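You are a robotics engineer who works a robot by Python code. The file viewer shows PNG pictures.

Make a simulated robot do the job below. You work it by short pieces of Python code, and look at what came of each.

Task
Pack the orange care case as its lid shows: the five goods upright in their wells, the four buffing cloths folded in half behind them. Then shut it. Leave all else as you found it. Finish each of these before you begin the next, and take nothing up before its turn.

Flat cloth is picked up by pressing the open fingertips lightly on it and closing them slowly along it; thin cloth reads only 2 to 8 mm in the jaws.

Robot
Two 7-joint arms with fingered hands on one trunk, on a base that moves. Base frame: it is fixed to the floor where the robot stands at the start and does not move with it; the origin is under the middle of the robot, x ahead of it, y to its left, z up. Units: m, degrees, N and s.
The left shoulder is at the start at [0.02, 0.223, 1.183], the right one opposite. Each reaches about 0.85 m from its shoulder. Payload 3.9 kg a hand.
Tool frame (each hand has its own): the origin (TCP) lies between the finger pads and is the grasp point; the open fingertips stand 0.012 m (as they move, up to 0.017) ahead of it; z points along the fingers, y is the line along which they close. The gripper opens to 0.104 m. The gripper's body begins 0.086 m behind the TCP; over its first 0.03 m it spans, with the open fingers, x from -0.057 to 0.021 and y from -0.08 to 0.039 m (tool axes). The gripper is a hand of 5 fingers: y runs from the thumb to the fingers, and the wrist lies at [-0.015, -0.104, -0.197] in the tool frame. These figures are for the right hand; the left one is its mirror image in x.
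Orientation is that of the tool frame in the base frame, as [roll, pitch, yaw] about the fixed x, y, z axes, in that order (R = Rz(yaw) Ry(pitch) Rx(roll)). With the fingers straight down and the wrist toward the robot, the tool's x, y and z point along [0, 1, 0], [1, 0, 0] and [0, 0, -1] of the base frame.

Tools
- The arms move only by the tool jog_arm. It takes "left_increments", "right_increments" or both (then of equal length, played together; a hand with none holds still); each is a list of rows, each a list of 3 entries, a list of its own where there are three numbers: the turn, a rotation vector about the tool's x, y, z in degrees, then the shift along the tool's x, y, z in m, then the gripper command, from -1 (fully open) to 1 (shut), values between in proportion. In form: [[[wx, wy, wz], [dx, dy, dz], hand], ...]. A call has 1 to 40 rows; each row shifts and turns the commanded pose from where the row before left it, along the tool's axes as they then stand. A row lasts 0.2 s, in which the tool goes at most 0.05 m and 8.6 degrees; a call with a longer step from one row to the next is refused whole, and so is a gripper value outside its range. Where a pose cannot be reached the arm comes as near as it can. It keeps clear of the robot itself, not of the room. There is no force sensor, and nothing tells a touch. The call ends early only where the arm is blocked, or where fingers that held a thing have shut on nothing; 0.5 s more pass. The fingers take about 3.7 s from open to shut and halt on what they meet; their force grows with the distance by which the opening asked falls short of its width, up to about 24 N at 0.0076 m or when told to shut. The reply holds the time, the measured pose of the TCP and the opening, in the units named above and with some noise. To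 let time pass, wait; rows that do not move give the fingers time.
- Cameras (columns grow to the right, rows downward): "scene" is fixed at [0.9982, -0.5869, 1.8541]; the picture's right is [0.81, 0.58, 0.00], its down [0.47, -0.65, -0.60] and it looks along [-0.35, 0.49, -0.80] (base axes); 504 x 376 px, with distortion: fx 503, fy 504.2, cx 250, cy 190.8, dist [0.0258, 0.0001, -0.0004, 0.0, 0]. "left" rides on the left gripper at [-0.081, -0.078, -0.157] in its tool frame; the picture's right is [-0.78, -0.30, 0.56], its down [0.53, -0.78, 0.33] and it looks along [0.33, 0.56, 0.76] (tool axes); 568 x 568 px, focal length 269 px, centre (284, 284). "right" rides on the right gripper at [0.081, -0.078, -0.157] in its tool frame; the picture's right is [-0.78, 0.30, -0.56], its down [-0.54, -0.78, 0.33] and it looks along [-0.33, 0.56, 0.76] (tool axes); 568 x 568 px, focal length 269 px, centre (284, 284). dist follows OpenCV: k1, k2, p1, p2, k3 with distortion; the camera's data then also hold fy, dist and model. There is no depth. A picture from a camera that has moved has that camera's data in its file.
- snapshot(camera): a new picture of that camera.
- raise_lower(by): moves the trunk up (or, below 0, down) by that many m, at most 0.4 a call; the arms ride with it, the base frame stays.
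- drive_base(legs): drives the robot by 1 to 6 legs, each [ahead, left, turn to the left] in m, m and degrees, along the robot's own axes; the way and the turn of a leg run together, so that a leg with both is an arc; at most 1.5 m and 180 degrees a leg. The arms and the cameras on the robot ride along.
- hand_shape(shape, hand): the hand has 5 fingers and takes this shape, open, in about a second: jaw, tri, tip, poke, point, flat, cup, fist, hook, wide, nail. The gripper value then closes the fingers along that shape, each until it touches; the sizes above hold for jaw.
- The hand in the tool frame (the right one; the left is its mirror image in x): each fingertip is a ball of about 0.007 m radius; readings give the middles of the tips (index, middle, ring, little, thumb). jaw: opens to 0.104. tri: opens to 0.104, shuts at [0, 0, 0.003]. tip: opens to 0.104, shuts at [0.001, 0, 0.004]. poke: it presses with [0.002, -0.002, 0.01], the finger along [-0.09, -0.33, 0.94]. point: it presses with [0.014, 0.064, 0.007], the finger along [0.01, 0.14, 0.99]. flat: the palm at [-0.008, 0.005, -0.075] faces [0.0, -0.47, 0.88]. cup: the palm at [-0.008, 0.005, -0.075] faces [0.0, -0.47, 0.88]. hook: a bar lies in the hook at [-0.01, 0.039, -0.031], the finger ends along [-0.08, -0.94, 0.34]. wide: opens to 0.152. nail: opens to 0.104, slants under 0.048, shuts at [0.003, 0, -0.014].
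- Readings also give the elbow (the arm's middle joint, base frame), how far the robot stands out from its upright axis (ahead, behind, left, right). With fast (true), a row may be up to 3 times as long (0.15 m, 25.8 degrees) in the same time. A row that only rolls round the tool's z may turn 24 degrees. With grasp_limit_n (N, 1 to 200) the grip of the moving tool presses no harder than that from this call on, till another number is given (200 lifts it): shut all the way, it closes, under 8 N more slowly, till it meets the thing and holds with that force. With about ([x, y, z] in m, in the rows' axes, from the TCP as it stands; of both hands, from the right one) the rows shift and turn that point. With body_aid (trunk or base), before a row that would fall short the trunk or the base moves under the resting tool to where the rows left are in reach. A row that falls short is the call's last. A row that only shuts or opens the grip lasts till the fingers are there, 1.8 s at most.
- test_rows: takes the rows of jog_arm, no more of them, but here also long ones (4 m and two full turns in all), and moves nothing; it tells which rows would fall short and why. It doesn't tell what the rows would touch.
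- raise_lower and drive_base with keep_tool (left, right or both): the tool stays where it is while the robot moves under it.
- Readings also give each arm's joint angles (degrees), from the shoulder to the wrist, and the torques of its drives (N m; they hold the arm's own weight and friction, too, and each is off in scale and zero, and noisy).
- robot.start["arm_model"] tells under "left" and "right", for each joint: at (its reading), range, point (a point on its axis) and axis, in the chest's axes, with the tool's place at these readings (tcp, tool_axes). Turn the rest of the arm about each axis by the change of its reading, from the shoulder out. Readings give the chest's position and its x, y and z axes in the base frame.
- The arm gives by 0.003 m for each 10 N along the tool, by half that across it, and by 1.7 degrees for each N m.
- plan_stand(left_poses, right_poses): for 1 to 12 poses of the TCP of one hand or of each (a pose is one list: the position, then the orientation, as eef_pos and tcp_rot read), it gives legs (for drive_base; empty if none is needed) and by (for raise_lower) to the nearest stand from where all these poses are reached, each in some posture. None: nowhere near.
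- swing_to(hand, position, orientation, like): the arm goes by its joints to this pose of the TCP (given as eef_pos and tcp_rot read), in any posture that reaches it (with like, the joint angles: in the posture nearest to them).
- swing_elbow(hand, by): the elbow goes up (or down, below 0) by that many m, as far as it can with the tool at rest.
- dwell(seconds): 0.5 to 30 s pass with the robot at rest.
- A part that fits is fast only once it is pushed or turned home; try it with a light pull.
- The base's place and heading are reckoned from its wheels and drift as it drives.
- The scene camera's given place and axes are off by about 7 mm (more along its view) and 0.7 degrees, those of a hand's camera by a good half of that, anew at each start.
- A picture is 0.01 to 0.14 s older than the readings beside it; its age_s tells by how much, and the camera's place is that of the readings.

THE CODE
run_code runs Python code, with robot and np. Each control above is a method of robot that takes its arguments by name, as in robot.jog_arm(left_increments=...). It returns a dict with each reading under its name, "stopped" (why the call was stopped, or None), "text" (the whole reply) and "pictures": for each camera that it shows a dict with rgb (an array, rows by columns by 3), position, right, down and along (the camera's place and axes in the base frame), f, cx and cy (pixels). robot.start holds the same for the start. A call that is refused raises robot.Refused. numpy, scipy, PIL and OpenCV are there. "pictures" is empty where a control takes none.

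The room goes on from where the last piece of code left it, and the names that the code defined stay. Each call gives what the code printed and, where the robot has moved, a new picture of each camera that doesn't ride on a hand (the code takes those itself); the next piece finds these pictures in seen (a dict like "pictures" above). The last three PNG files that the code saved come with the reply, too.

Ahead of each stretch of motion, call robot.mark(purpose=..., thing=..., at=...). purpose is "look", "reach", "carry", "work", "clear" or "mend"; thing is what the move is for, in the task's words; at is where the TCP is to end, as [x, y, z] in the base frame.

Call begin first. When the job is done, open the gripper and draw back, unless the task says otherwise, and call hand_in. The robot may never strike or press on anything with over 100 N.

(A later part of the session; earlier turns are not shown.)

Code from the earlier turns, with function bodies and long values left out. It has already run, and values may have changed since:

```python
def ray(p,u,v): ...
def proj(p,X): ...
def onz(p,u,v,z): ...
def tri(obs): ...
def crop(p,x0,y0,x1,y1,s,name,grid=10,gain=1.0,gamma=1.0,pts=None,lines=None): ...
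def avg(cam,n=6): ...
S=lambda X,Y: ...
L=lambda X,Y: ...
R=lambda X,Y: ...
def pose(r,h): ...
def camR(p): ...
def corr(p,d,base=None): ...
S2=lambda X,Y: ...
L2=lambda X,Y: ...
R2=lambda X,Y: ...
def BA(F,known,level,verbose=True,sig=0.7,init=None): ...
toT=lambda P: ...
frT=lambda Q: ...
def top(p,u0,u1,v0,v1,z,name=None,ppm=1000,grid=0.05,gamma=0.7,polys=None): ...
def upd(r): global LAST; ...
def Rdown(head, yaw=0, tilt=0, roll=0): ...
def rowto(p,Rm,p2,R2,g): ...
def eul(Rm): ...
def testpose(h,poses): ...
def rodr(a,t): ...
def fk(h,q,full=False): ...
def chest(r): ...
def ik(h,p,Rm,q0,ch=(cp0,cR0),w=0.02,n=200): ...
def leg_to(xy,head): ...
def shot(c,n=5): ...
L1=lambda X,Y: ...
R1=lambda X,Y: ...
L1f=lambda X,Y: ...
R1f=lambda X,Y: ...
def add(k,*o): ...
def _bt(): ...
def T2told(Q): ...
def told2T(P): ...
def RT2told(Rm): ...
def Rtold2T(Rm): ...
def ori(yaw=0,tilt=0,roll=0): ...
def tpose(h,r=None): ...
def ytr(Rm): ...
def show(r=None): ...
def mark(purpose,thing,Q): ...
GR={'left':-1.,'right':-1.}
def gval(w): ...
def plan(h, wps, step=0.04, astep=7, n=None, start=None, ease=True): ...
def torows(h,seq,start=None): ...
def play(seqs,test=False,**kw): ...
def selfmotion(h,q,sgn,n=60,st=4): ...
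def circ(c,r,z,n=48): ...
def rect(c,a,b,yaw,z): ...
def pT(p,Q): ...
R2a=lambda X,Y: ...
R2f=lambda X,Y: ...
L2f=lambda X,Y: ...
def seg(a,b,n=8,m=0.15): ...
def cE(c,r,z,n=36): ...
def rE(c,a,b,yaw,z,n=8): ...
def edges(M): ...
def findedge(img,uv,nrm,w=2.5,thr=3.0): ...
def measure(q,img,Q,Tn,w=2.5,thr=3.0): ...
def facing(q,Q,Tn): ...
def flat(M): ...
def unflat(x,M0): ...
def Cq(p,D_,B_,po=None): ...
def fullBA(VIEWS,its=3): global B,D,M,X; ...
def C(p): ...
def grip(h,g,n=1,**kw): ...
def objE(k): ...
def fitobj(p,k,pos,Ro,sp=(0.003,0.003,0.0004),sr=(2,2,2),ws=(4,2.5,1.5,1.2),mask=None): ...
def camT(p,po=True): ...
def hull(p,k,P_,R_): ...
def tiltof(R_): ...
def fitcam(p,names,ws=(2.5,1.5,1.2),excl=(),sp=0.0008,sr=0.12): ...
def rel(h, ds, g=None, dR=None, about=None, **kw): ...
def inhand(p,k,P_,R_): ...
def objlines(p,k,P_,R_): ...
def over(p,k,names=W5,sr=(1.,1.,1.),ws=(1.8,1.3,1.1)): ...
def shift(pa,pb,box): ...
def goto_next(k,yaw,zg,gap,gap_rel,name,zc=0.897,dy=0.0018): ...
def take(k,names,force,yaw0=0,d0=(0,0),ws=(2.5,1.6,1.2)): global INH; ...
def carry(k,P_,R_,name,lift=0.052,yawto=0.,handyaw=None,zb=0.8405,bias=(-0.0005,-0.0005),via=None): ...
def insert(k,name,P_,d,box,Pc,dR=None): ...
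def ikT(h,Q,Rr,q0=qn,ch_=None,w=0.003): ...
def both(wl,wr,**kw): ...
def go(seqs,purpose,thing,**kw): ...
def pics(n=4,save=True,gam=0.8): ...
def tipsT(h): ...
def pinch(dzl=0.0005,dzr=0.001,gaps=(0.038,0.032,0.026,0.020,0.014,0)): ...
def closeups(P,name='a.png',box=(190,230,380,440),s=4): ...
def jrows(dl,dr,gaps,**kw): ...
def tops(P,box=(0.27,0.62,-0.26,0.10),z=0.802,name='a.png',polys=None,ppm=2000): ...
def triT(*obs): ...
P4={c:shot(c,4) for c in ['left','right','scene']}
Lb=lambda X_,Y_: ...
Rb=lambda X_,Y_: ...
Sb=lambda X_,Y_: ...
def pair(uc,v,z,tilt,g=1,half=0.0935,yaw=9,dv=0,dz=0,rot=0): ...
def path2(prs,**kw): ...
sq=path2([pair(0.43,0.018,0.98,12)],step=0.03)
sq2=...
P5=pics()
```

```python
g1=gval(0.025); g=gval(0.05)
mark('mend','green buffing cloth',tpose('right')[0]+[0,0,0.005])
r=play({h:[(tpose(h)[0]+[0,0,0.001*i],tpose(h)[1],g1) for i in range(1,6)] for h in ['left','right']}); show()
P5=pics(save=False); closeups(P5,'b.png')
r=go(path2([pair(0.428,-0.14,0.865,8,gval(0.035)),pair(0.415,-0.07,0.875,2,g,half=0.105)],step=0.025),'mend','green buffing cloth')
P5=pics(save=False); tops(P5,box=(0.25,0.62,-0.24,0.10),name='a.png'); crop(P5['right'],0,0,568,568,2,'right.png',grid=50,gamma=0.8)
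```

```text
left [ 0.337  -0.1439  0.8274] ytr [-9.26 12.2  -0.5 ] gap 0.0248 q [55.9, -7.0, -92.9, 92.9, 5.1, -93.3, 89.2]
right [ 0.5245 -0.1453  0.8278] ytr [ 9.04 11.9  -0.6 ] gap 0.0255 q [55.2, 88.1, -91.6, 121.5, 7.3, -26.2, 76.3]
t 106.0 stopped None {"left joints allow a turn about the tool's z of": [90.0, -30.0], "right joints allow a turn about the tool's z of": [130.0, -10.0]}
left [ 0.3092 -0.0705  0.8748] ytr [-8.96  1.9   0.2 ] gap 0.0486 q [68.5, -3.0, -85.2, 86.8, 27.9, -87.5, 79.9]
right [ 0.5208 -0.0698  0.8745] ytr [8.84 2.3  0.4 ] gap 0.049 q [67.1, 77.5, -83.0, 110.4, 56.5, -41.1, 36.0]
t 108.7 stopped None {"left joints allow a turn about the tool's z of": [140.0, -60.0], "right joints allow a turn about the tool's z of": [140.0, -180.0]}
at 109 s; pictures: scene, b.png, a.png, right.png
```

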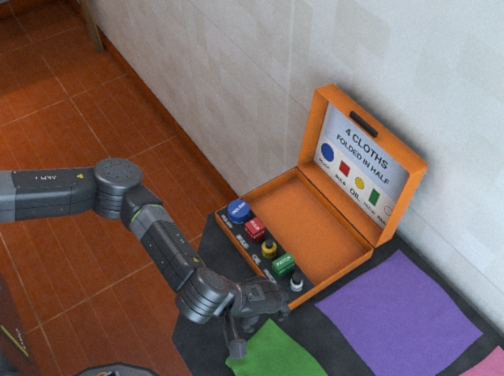

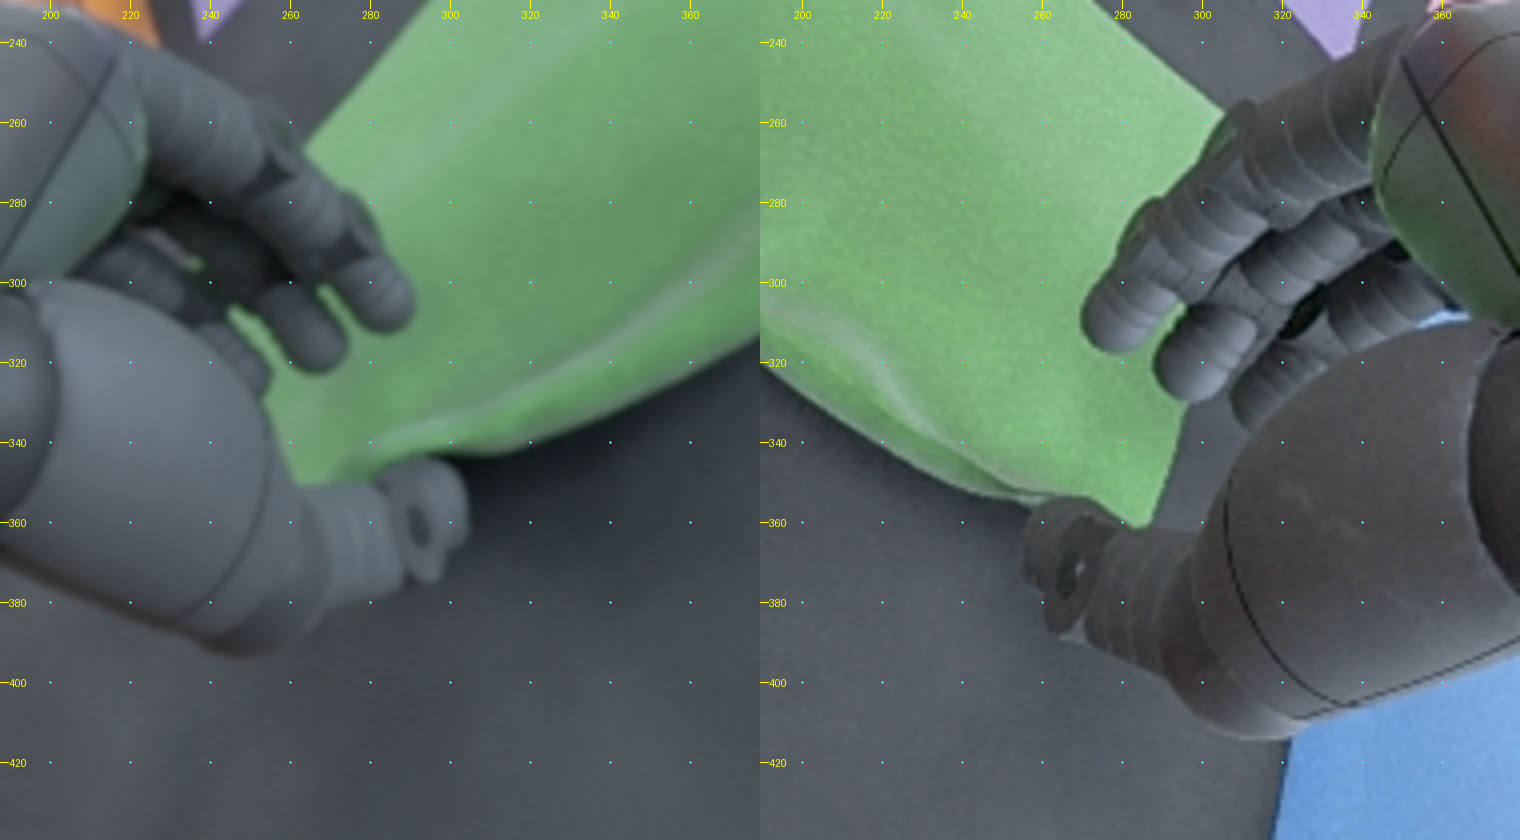

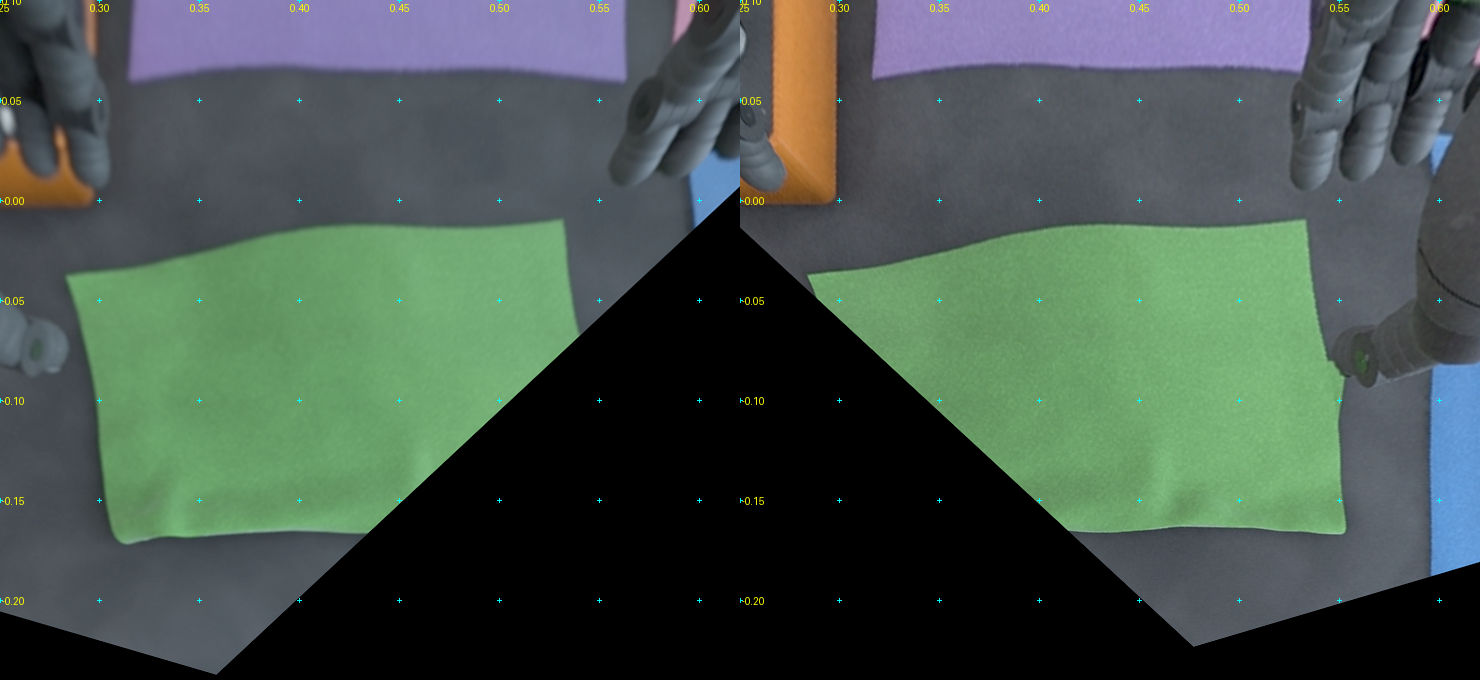

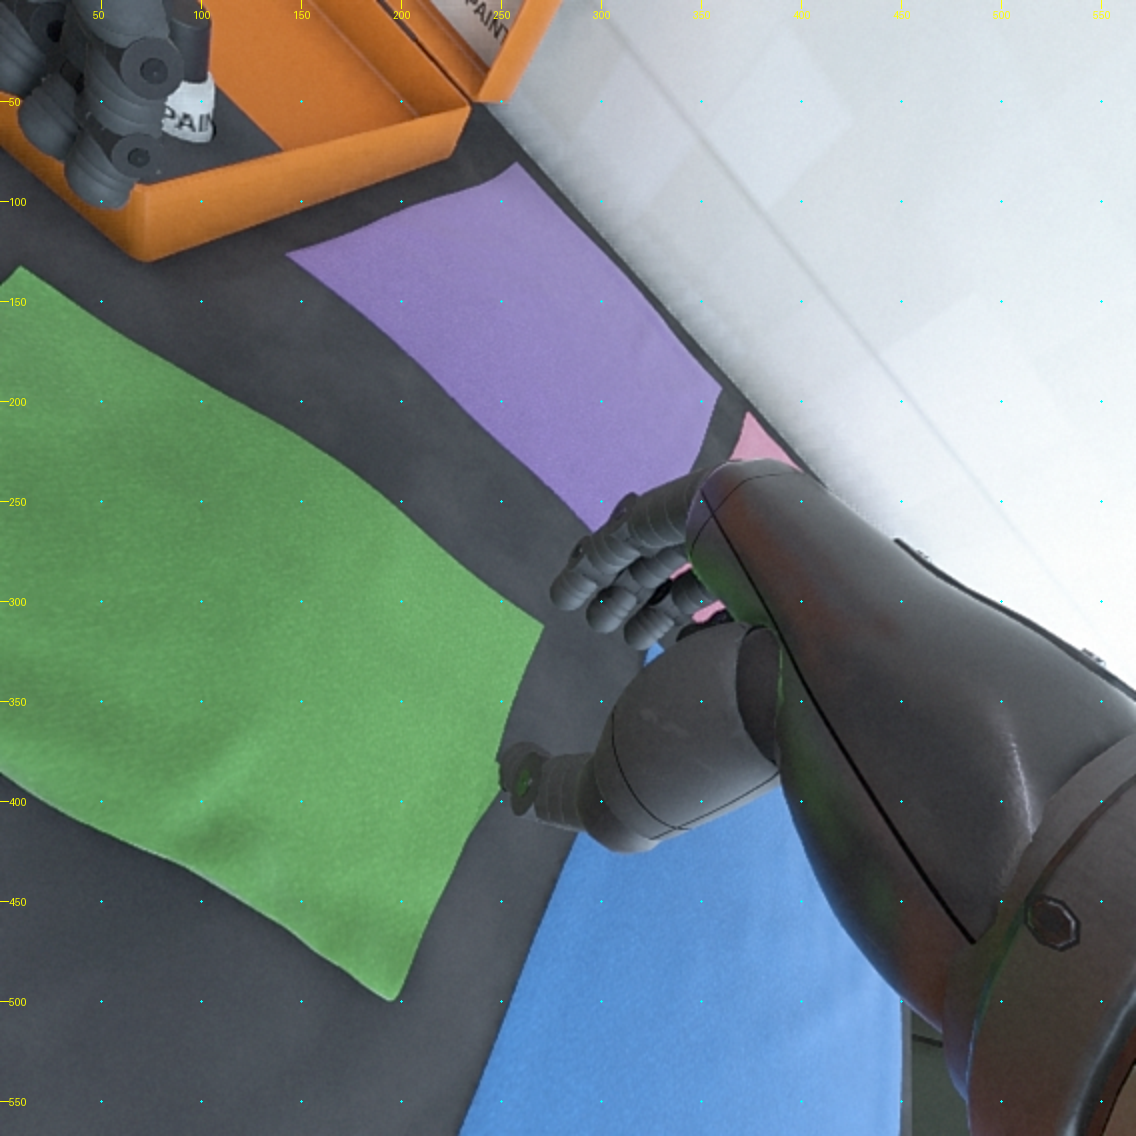

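```python
def press(pl,pr,yl,yr,gap,zl=0.8098,zr=0.8088,tilt=0.3,purpose='reach',thing='',step=0.02,via=None):
    g=gval(gap); W={}
    for h,p_,y in [('left',pl,yl),('right',pr,yr)]: W[h]=(via[h] if via else [])+[([*p_,0.832],ori(y,tilt),g)]
    sq=both(W['left'],W['right'],step=step)
    for h,p_,y,z in [('left',pl,yl,zl),('right',pr,yr,zr)]: sq[h]+=[(np.array([*p_,zz]),ori(y,tilt),g) for zz in (0.822,0.815,0.812,z)]
    r=go(sq,purpose,thing); print(r['left_joint torques'],r['right_joint torques'],sep='\n'); print(tipsT('left')[[0,1,2,4]],tipsT('right')[[0,1,2,4]])
def shut(thing,n=3):
    mark('work',thing,tpose('right')[0]); rows=[[[0,0,0],[0,0,0],1]]*n
    r=upd(robot.jog_arm(left_increments=rows,right_increments=rows)); GR['left']=GR['right']=1.; show()
    print(r['left_joint torques'],r['right_joint torques'],sep='\n'); print(tipsT('left')[[0,1,2,4]],tipsT('right')[[0,1,2,4]])
press([0.319,-0.0595],[0.505,-0.039],-3,14,0.054,purpose='mend',thing='green buffing cloth')
P5=pics(save=False); tops(P5,box=(0.25,0.62,-0.2,0.08),name='a.png')
```

```text
left [ 0.3198 -0.0596  0.8128] ytr [-2.86  0.1  -0.2 ] gap 0.0528 q [62.9, -7.6, -86.9, 74.2, 23.7, -82.7, 83.1]
right [ 0.5044 -0.0398  0.8106] ytr [14.04 -0.1  -0.3 ] gap 0.0528 q [65.9, 67.2, -88.3, 98.0, 57.6, -35.5, 29.4]
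t 111.1 stopped None {"left joints allow a turn about the tool's z of": [120.0, -30.0], "right joints allow a turn about the tool's z of": [160.0, -10.0]}
[11.48, -3.19, 4.88, 1.85, -0.01, -0.09, -0.44]
[10.12, 4.53, 5.78, 0.21, -0.06, 0.19, 0.03]
[[ 0.3275 -0.0259  0.8087]
 [ 0.3105 -0.0259  0.8082]
 [ 0.2934 -0.0236  0.8126]
 [ 0.3186 -0.0936  0.81  ]] [[ 0.4903 -0.0094  0.8063]
 [ 0.5063 -0.0049  0.8068]
 [ 0.5215 -0.0015  0.8108]
 [ 0.5136 -0.0735  0.8074]]
at 111 s; pictures: scene, a.png
```

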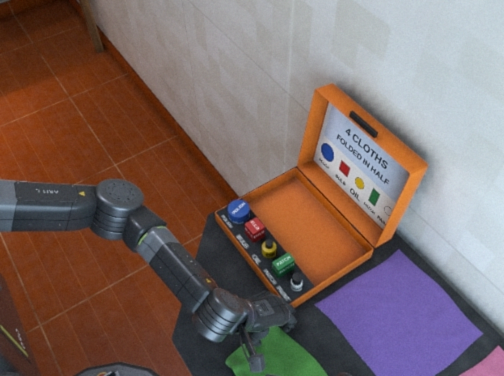

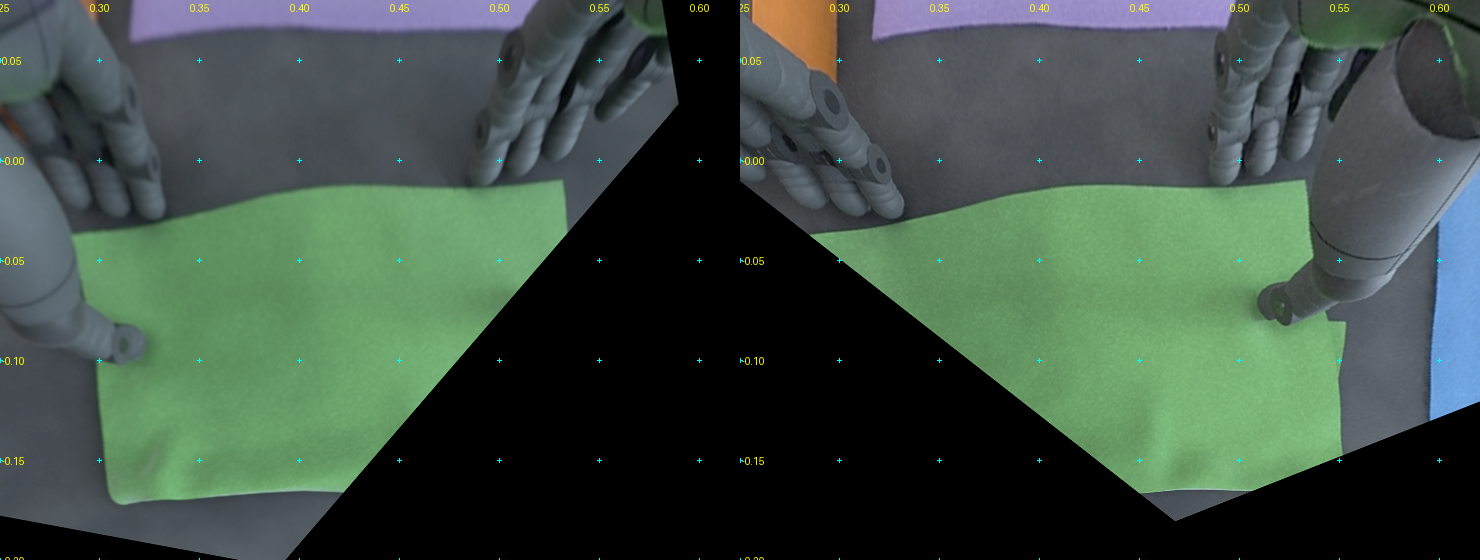

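```python
mark('mend','green buffing cloth',tpose('right')[0])
Rl=tpose('left')[1]; wv=[float(a) for a in Rl.T@np.array([-1.2,0,0])]
g=GR['left']; z3=[0,0,0]
r=upd(robot.jog_arm(left_increments=[[wv,z3,g]]+[[z3,z3,1]]*3,right_increments=[[z3,z3,g]]+[[z3,z3,1]]*3)); GR['left']=GR['right']=1.; show()
print(tipsT('left')[[0,1,2,4]],tipsT('right')[[0,1,2,4]])
P5=pics(); tops(P5,box=(0.25,0.62,-0.2,0.08),name='a.png')
```

```text
left [ 0.32   -0.0609  0.8119] ytr [-2.96 -1.   -0.3 ] gap 0.0 q [63.8, -7.6, -87.5, 73.8, 25.8, -82.2, 83.2]
right [ 0.5041 -0.0398  0.8107] ytr [14.04  0.1  -0.2 ] gap 0.0 q [65.8, 67.3, -88.2, 98.1, 57.6, -35.2, 29.5]
t 114.6 stopped None {"left joints allow a turn about the tool's z of": [120.0, -30.0], "right joints allow a turn about the tool's z of": [160.0, -10.0]}
[[ 0.3254 -0.0606  0.8095]
 [ 0.3088 -0.062   0.8088]
 [ 0.2918 -0.0593  0.8116]
 [ 0.3197 -0.0731  0.8096]] [[ 0.4983 -0.041   0.8068]
 [ 0.5163 -0.0404  0.8089]
 [ 0.5304 -0.0331  0.8089]
 [ 0.5058 -0.0517  0.8093]]
at 115 s; pictures: scene, left.png, right.png, a.png
```

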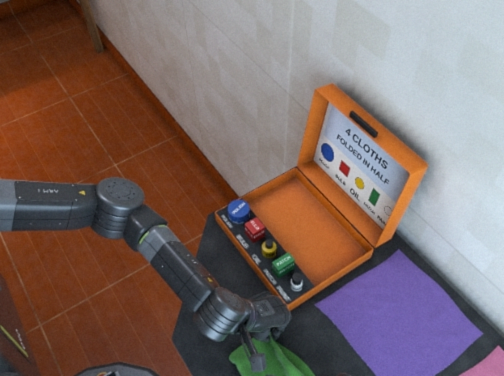

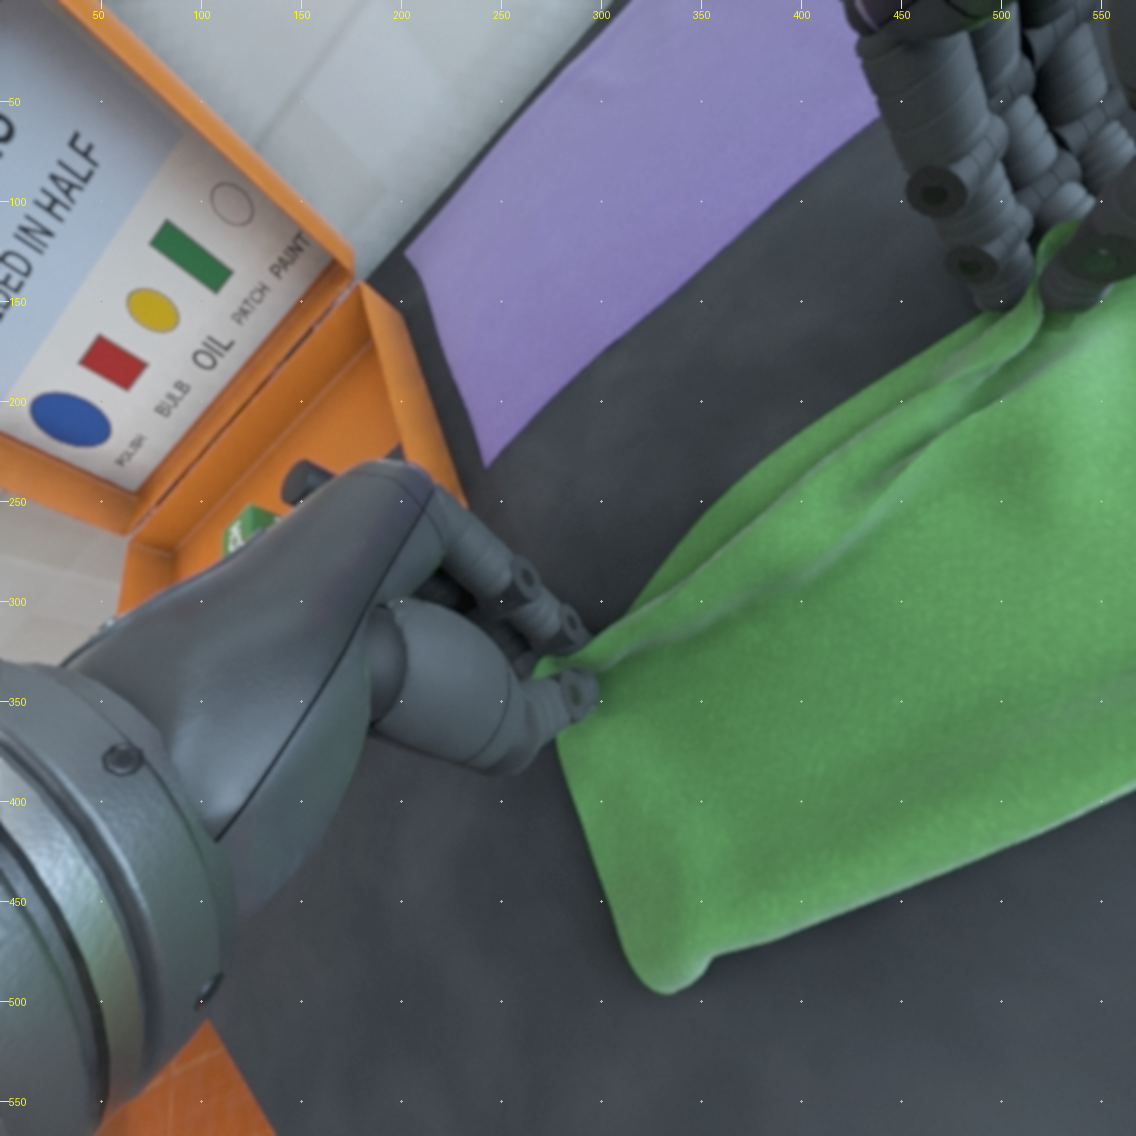

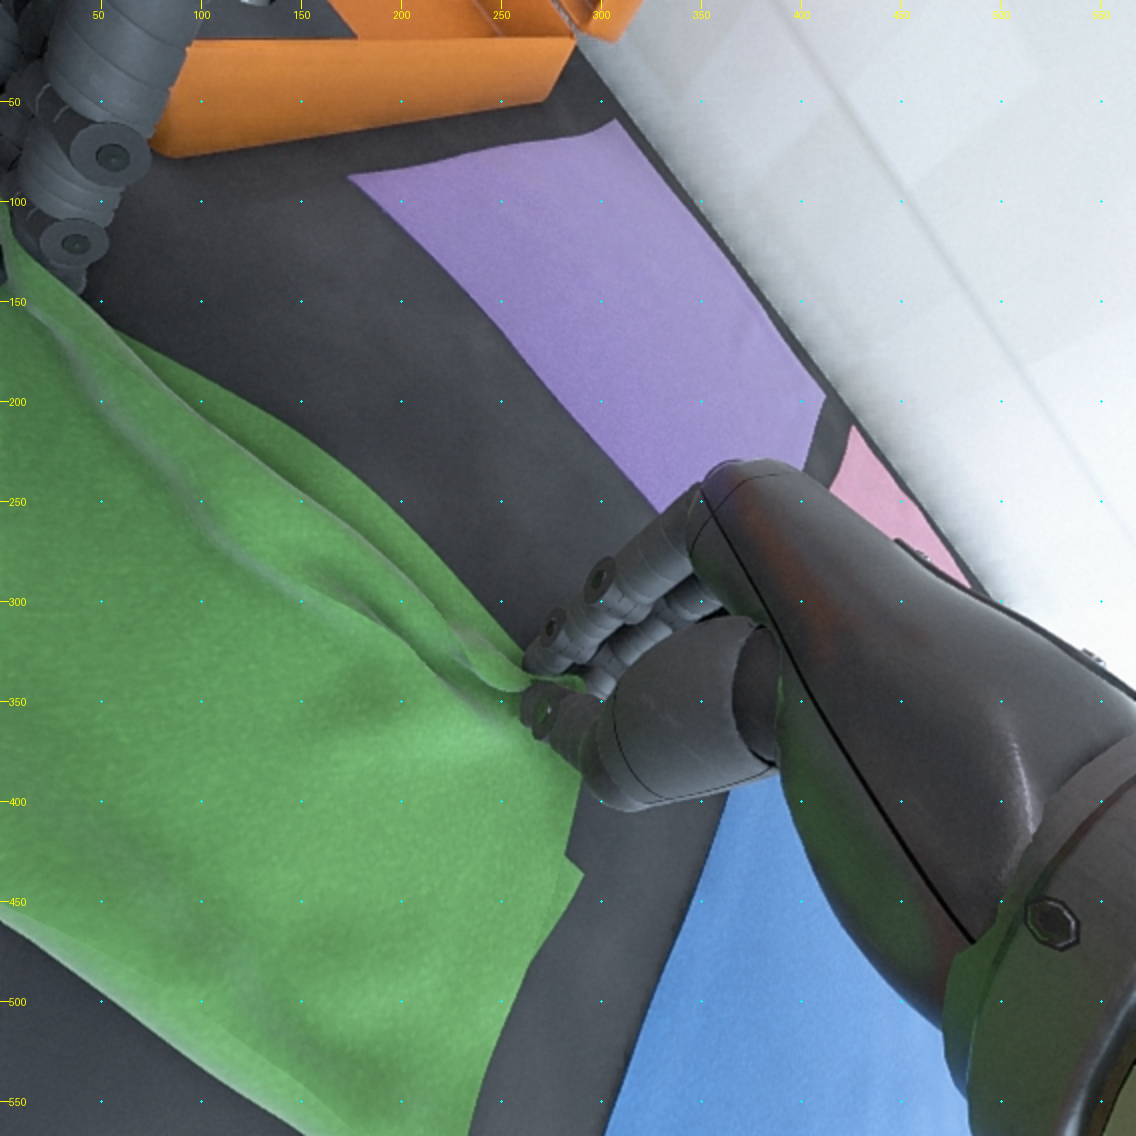

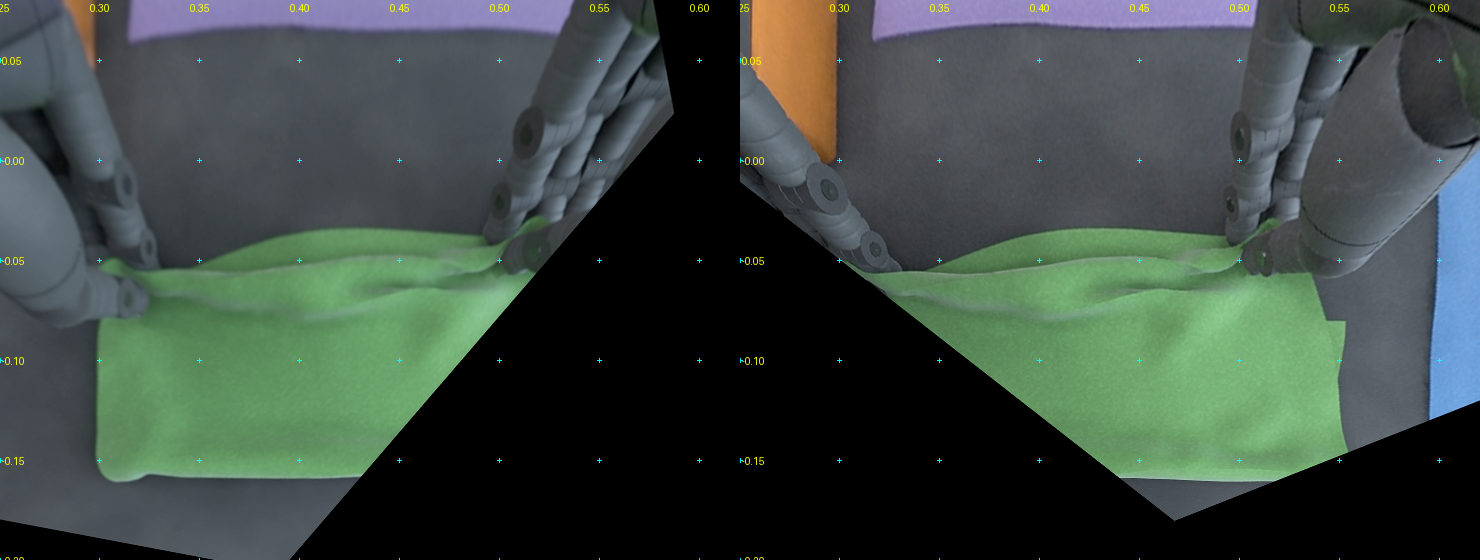

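```python
pl,Rl=tpose('left'); pr,Rr=tpose('right'); print(np.linalg.norm(pl-pr))
prs=[((pl+[0,-0.003,0.035],Rl,1),(pr+[0,-0.003,0.035],Rr,1)),pair(0.40,-0.07,0.95,12,dv=0.005,rot=3),pair(0.36,-0.05,1.04,22),pair(0.30,-0.02,1.115,28)]
r=go(path2(prs,step=0.024),'carry','green buffing cloth')
```

```text
0.1853259021291951
left [ 0.2065 -0.0198  1.1139] ytr [-9.06 28.1   0.3 ] gap 0.0 q [90.0, 15.9, -77.3, 113.0, 27.4, -94.8, 78.9]
right [ 0.3947 -0.0192  1.1136] ytr [ 9.04 27.7   0.2 ] gap 0.0 q [86.1, 67.7, -71.0, 126.0, 45.4, -59.9, 57.1]
t 118.5 stopped None {"left joints allow a turn about the tool's z of": [230.0, -90.0], "right joints allow a turn about the tool's z of": [120.0, -210.0]}
at 119 s; pictures: scene
```

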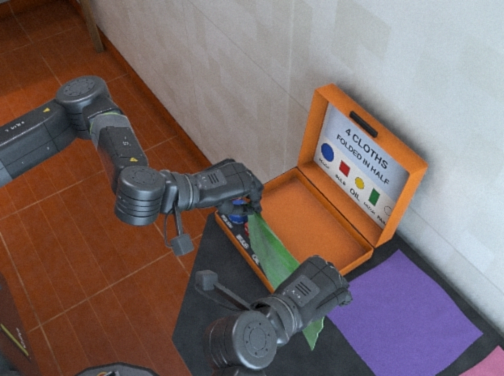

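```python
P6=pics(); P6['scene']=shot('scene',4); crop(P6['scene'],150,190,400,376,5,'a.png',gamma=0.7)
```

```text
at 120 s; pictures: left.png, right.png, a.png
```

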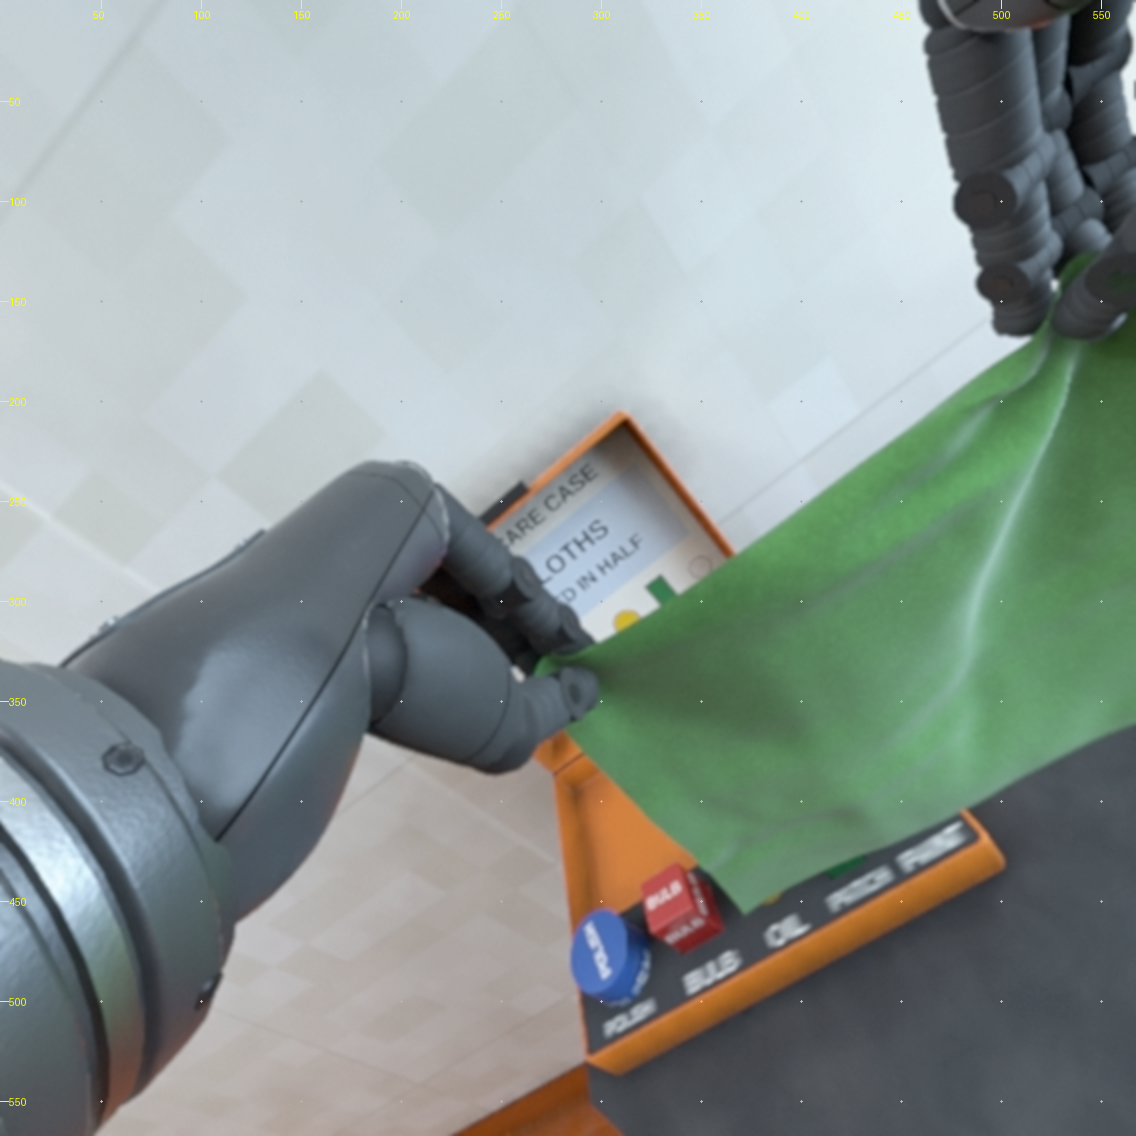

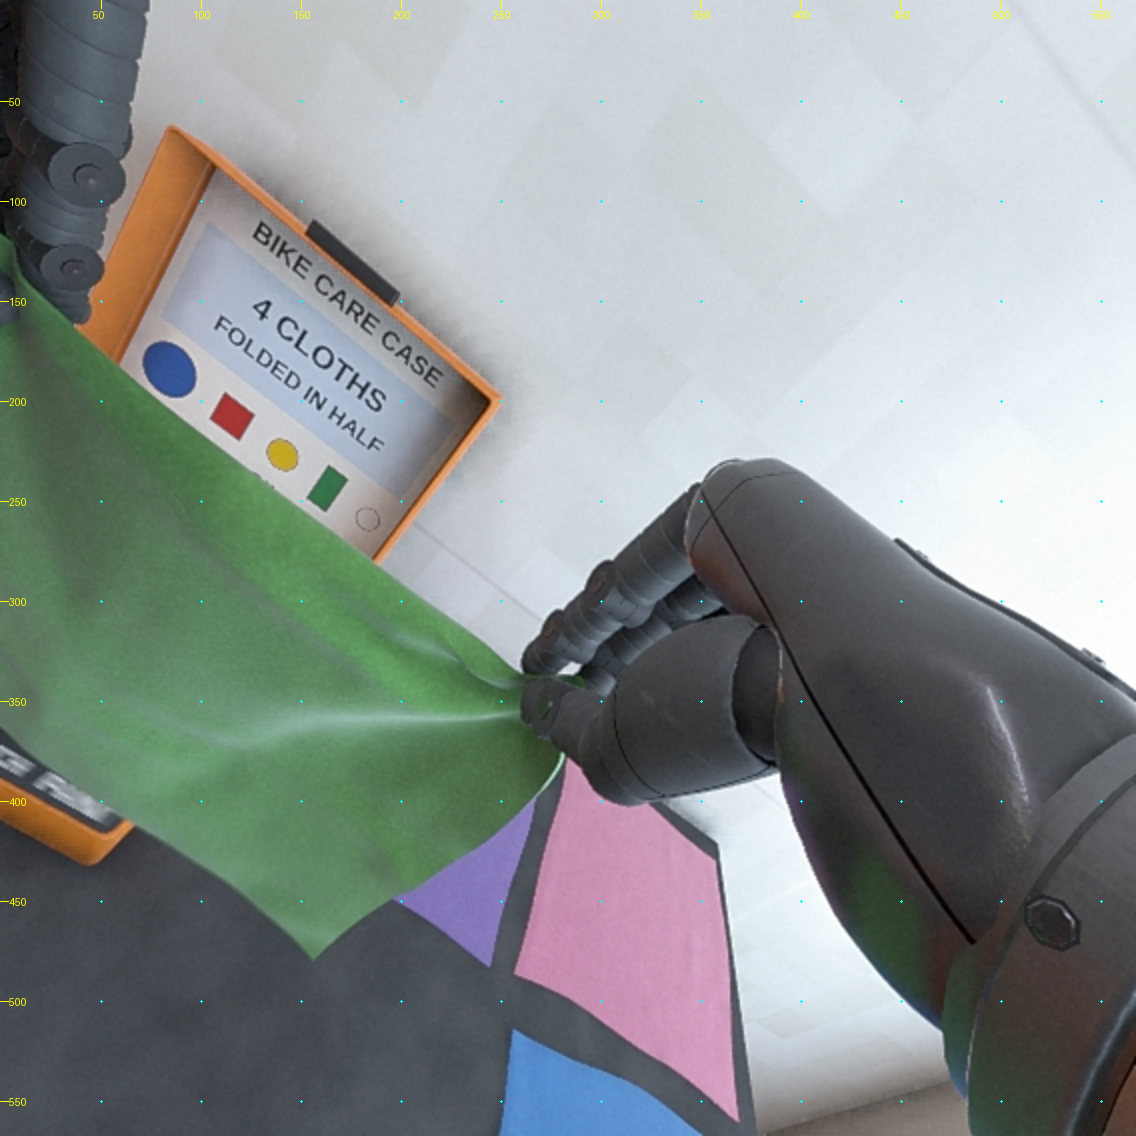

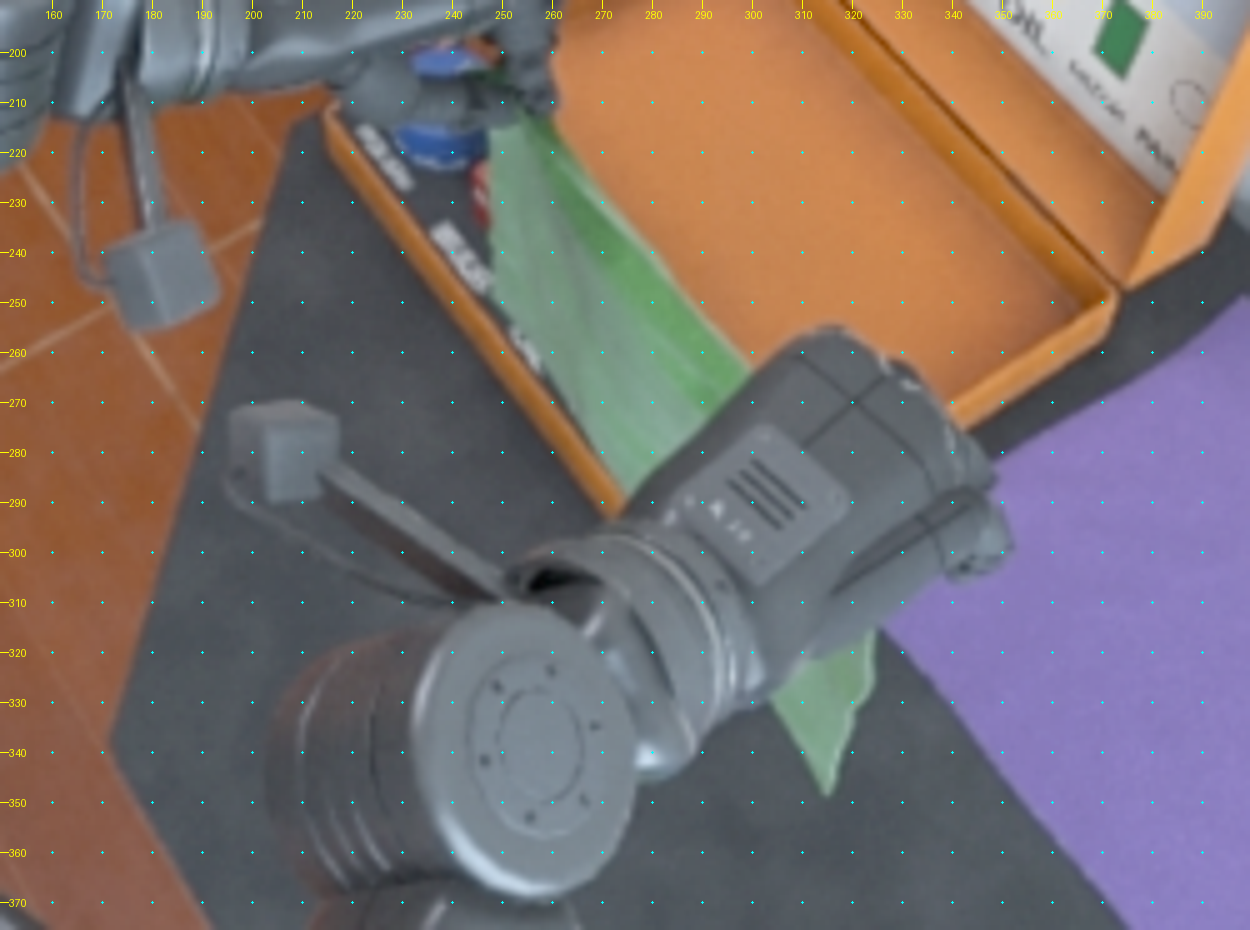

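```python
print('R',triT((P6['right'],156.5,479.5),(P6['scene'],315,349)))
print('L',triT((P6['left'],371.5,456.5),(P6['scene'],247.5,246)))
print([toT(onz(C(P6['left']),371.5,456.5,z)).round(3) for z in (0.87,0.885,0.90,0.915)])
print(tipsT('left')[[0,1,2,3,4]],tipsT('right')[[0,1,2,3,4]])
UC=0.1465
A_=[pair(0.22,0.07,1.125,28),pair(UC,0.20,1.10,28),pair(UC,0.228,1.07,26)]
B_=[pair(UC,0.228,1.035,25),pair(UC,0.17,0.985,24),pair(UC,0.105,0.92,22)]
C_=[pair(UC,0.135,0.895,20),pair(UC,0.17,0.86,18),pair(UC,0.195,0.828,16)]
print(play(path2(A_+B_+C_,step=0.04),test=True))
for p_ in A_+B_+C_: print(ikT('left',p_[0][0],p_[0][1])[:2],ikT('right',p_[1][0],p_[1][1])[:2])
```

```text
R (array([ 0.4157, -0.0268,  0.8912]), [array([ 0.3, -1. ]), array([-0.2,  0.3])])
L (array([ 0.1686, -0.0152,  0.9189]), [array([-1.6, -0.6]), array([-0. ,  0.8])])
[array([0.154, 0.011, 0.87 ]), array([0.159, 0.002, 0.885]), array([ 0.164, -0.006,  0.9  ]), array([ 0.169, -0.014,  0.915])]
[[ 0.2125 -0.0182  1.1119]
 [ 0.1956 -0.018   1.1105]
 [ 0.1787 -0.0152  1.1141]
 [ 0.1642 -0.0169  1.1255]
 [ 0.2054 -0.0293  1.106 ]] [[ 0.3871 -0.0169  1.1114]
 [ 0.4069 -0.0186  1.109 ]
 [ 0.4214 -0.0139  1.1119]
 [ 0.4384 -0.0155  1.1259]
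 [ 0.3951 -0.0282  1.1066]]
every row is in reach
left fingertips at the last pose, as now bent (base frame): [[0.61, 0.085, 0.825], [0.594, 0.091, 0.824], [0.58, 0.1, 0.827], [0.567, 0.105, 0.839], [0.599, 0.077, 0.822]]
right fingertips at the last pose, as now bent (base frame): [[0.774, 0.029, 0.826], [0.792, 0.02, 0.825], [0.807, 0.02, 0.828], [0.823, 0.015, 0.841], [0.778, 0.015, 0.824]]
(array([ 95.,  29., -82., 103.,  34., -74.,  72.]), 0.0) (array([ 94.,  46., -80., 107.,  41., -61.,  61.]), 0.0)
(array([ 91.,  28., -81.,  75.,  40., -50.,  54.]), 0.0) (array([ 92.,  22., -81.,  70.,  40., -49.,  53.]), 0.0)
(array([ 90.,  23., -82.,  64.,  43., -45.,  49.]), 0.0) (array([ 90.,  17., -82.,  58.,  44., -44.,  47.]), 0.0)
(array([ 87.,  23., -83.,  63.,  41., -43.,  50.]), 0.0) (array([ 87.,  16., -83.,  57.,  42., -42.,  48.]), 0.0)
(array([ 82.,  30., -85.,  80.,  30., -49.,  63.]), 0.0) (array([ 82.,  24., -85.,  76.,  31., -48.,  62.]), 0.0)
(array([ 75.,  36., -87.,  94.,  20., -54.,  73.]), 0.0) (array([ 75.,  30., -87.,  90.,  20., -53.,  72.]), 0.0)
(array([ 74.,  31., -87.,  83.,  23., -48.,  69.]), 0.0) (array([ 74.,  26., -87.,  79.,  24., -47.,  68.]), 0.0)
(array([ 72.,  25., -87.,  68.,  27., -40.,  64.]), 0.0) (array([ 73.,  19., -87.,  63.,  28., -39.,  62.]), 0.0)
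(array([ 71.,  18., -88.,  53.,  33., -33.,  56.]), 0.0) (array([ 72.,  11., -88.,  46.,  36., -32.,  53.]), 0.0)
at 123 s; pictures: scene
```

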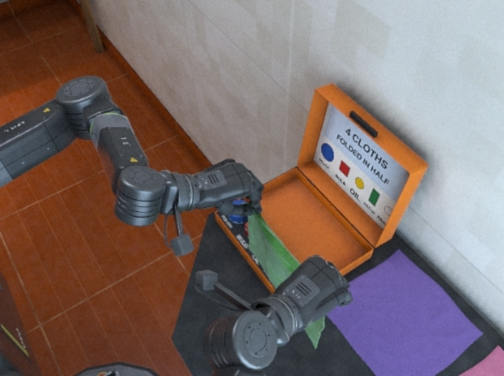

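```python
A_=[pair(0.225,0.06,1.125,28,dz=0.003),pair(UC+0.002,0.19,1.10,28,dz=0.006),pair(UC,0.229,1.06,26,dz=0.006),pair(UC,0.231,1.035,25,dz=0.006)]
r=go(path2(A_,step=0.022),'carry','green buffing cloth')
```

```text
left [0.0518 0.2321 1.0278] ytr [-9.06 25.3  -0.1 ] gap 0.0 q [84.0, 22.7, -78.2, 62.6, 37.9, -43.8, 48.2]
right [0.2391 0.2315 1.0418] ytr [ 9.14 25.5  -0.1 ] gap 0.0 q [85.5, 16.2, -77.4, 57.5, 39.7, -43.6, 45.1]
t 127.2 stopped None {"left joints allow a turn about the tool's z of": [20.0, -70.0], "right joints allow a turn about the tool's z of": [60.0, -20.0]}
at 127 s; pictures: scene
```

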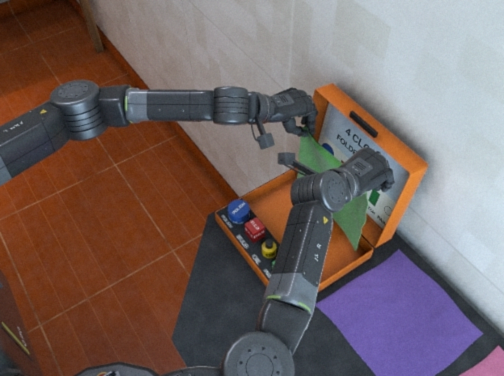

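```python
import time; time.sleep(2.5)
P6=pics(); P6['scene']=shot('scene',4); crop(P6['scene'],200,90,440,320,5,'a.png',gamma=0.7)
```

```text
at 129 s; pictures: left.png, right.png, a.png
```

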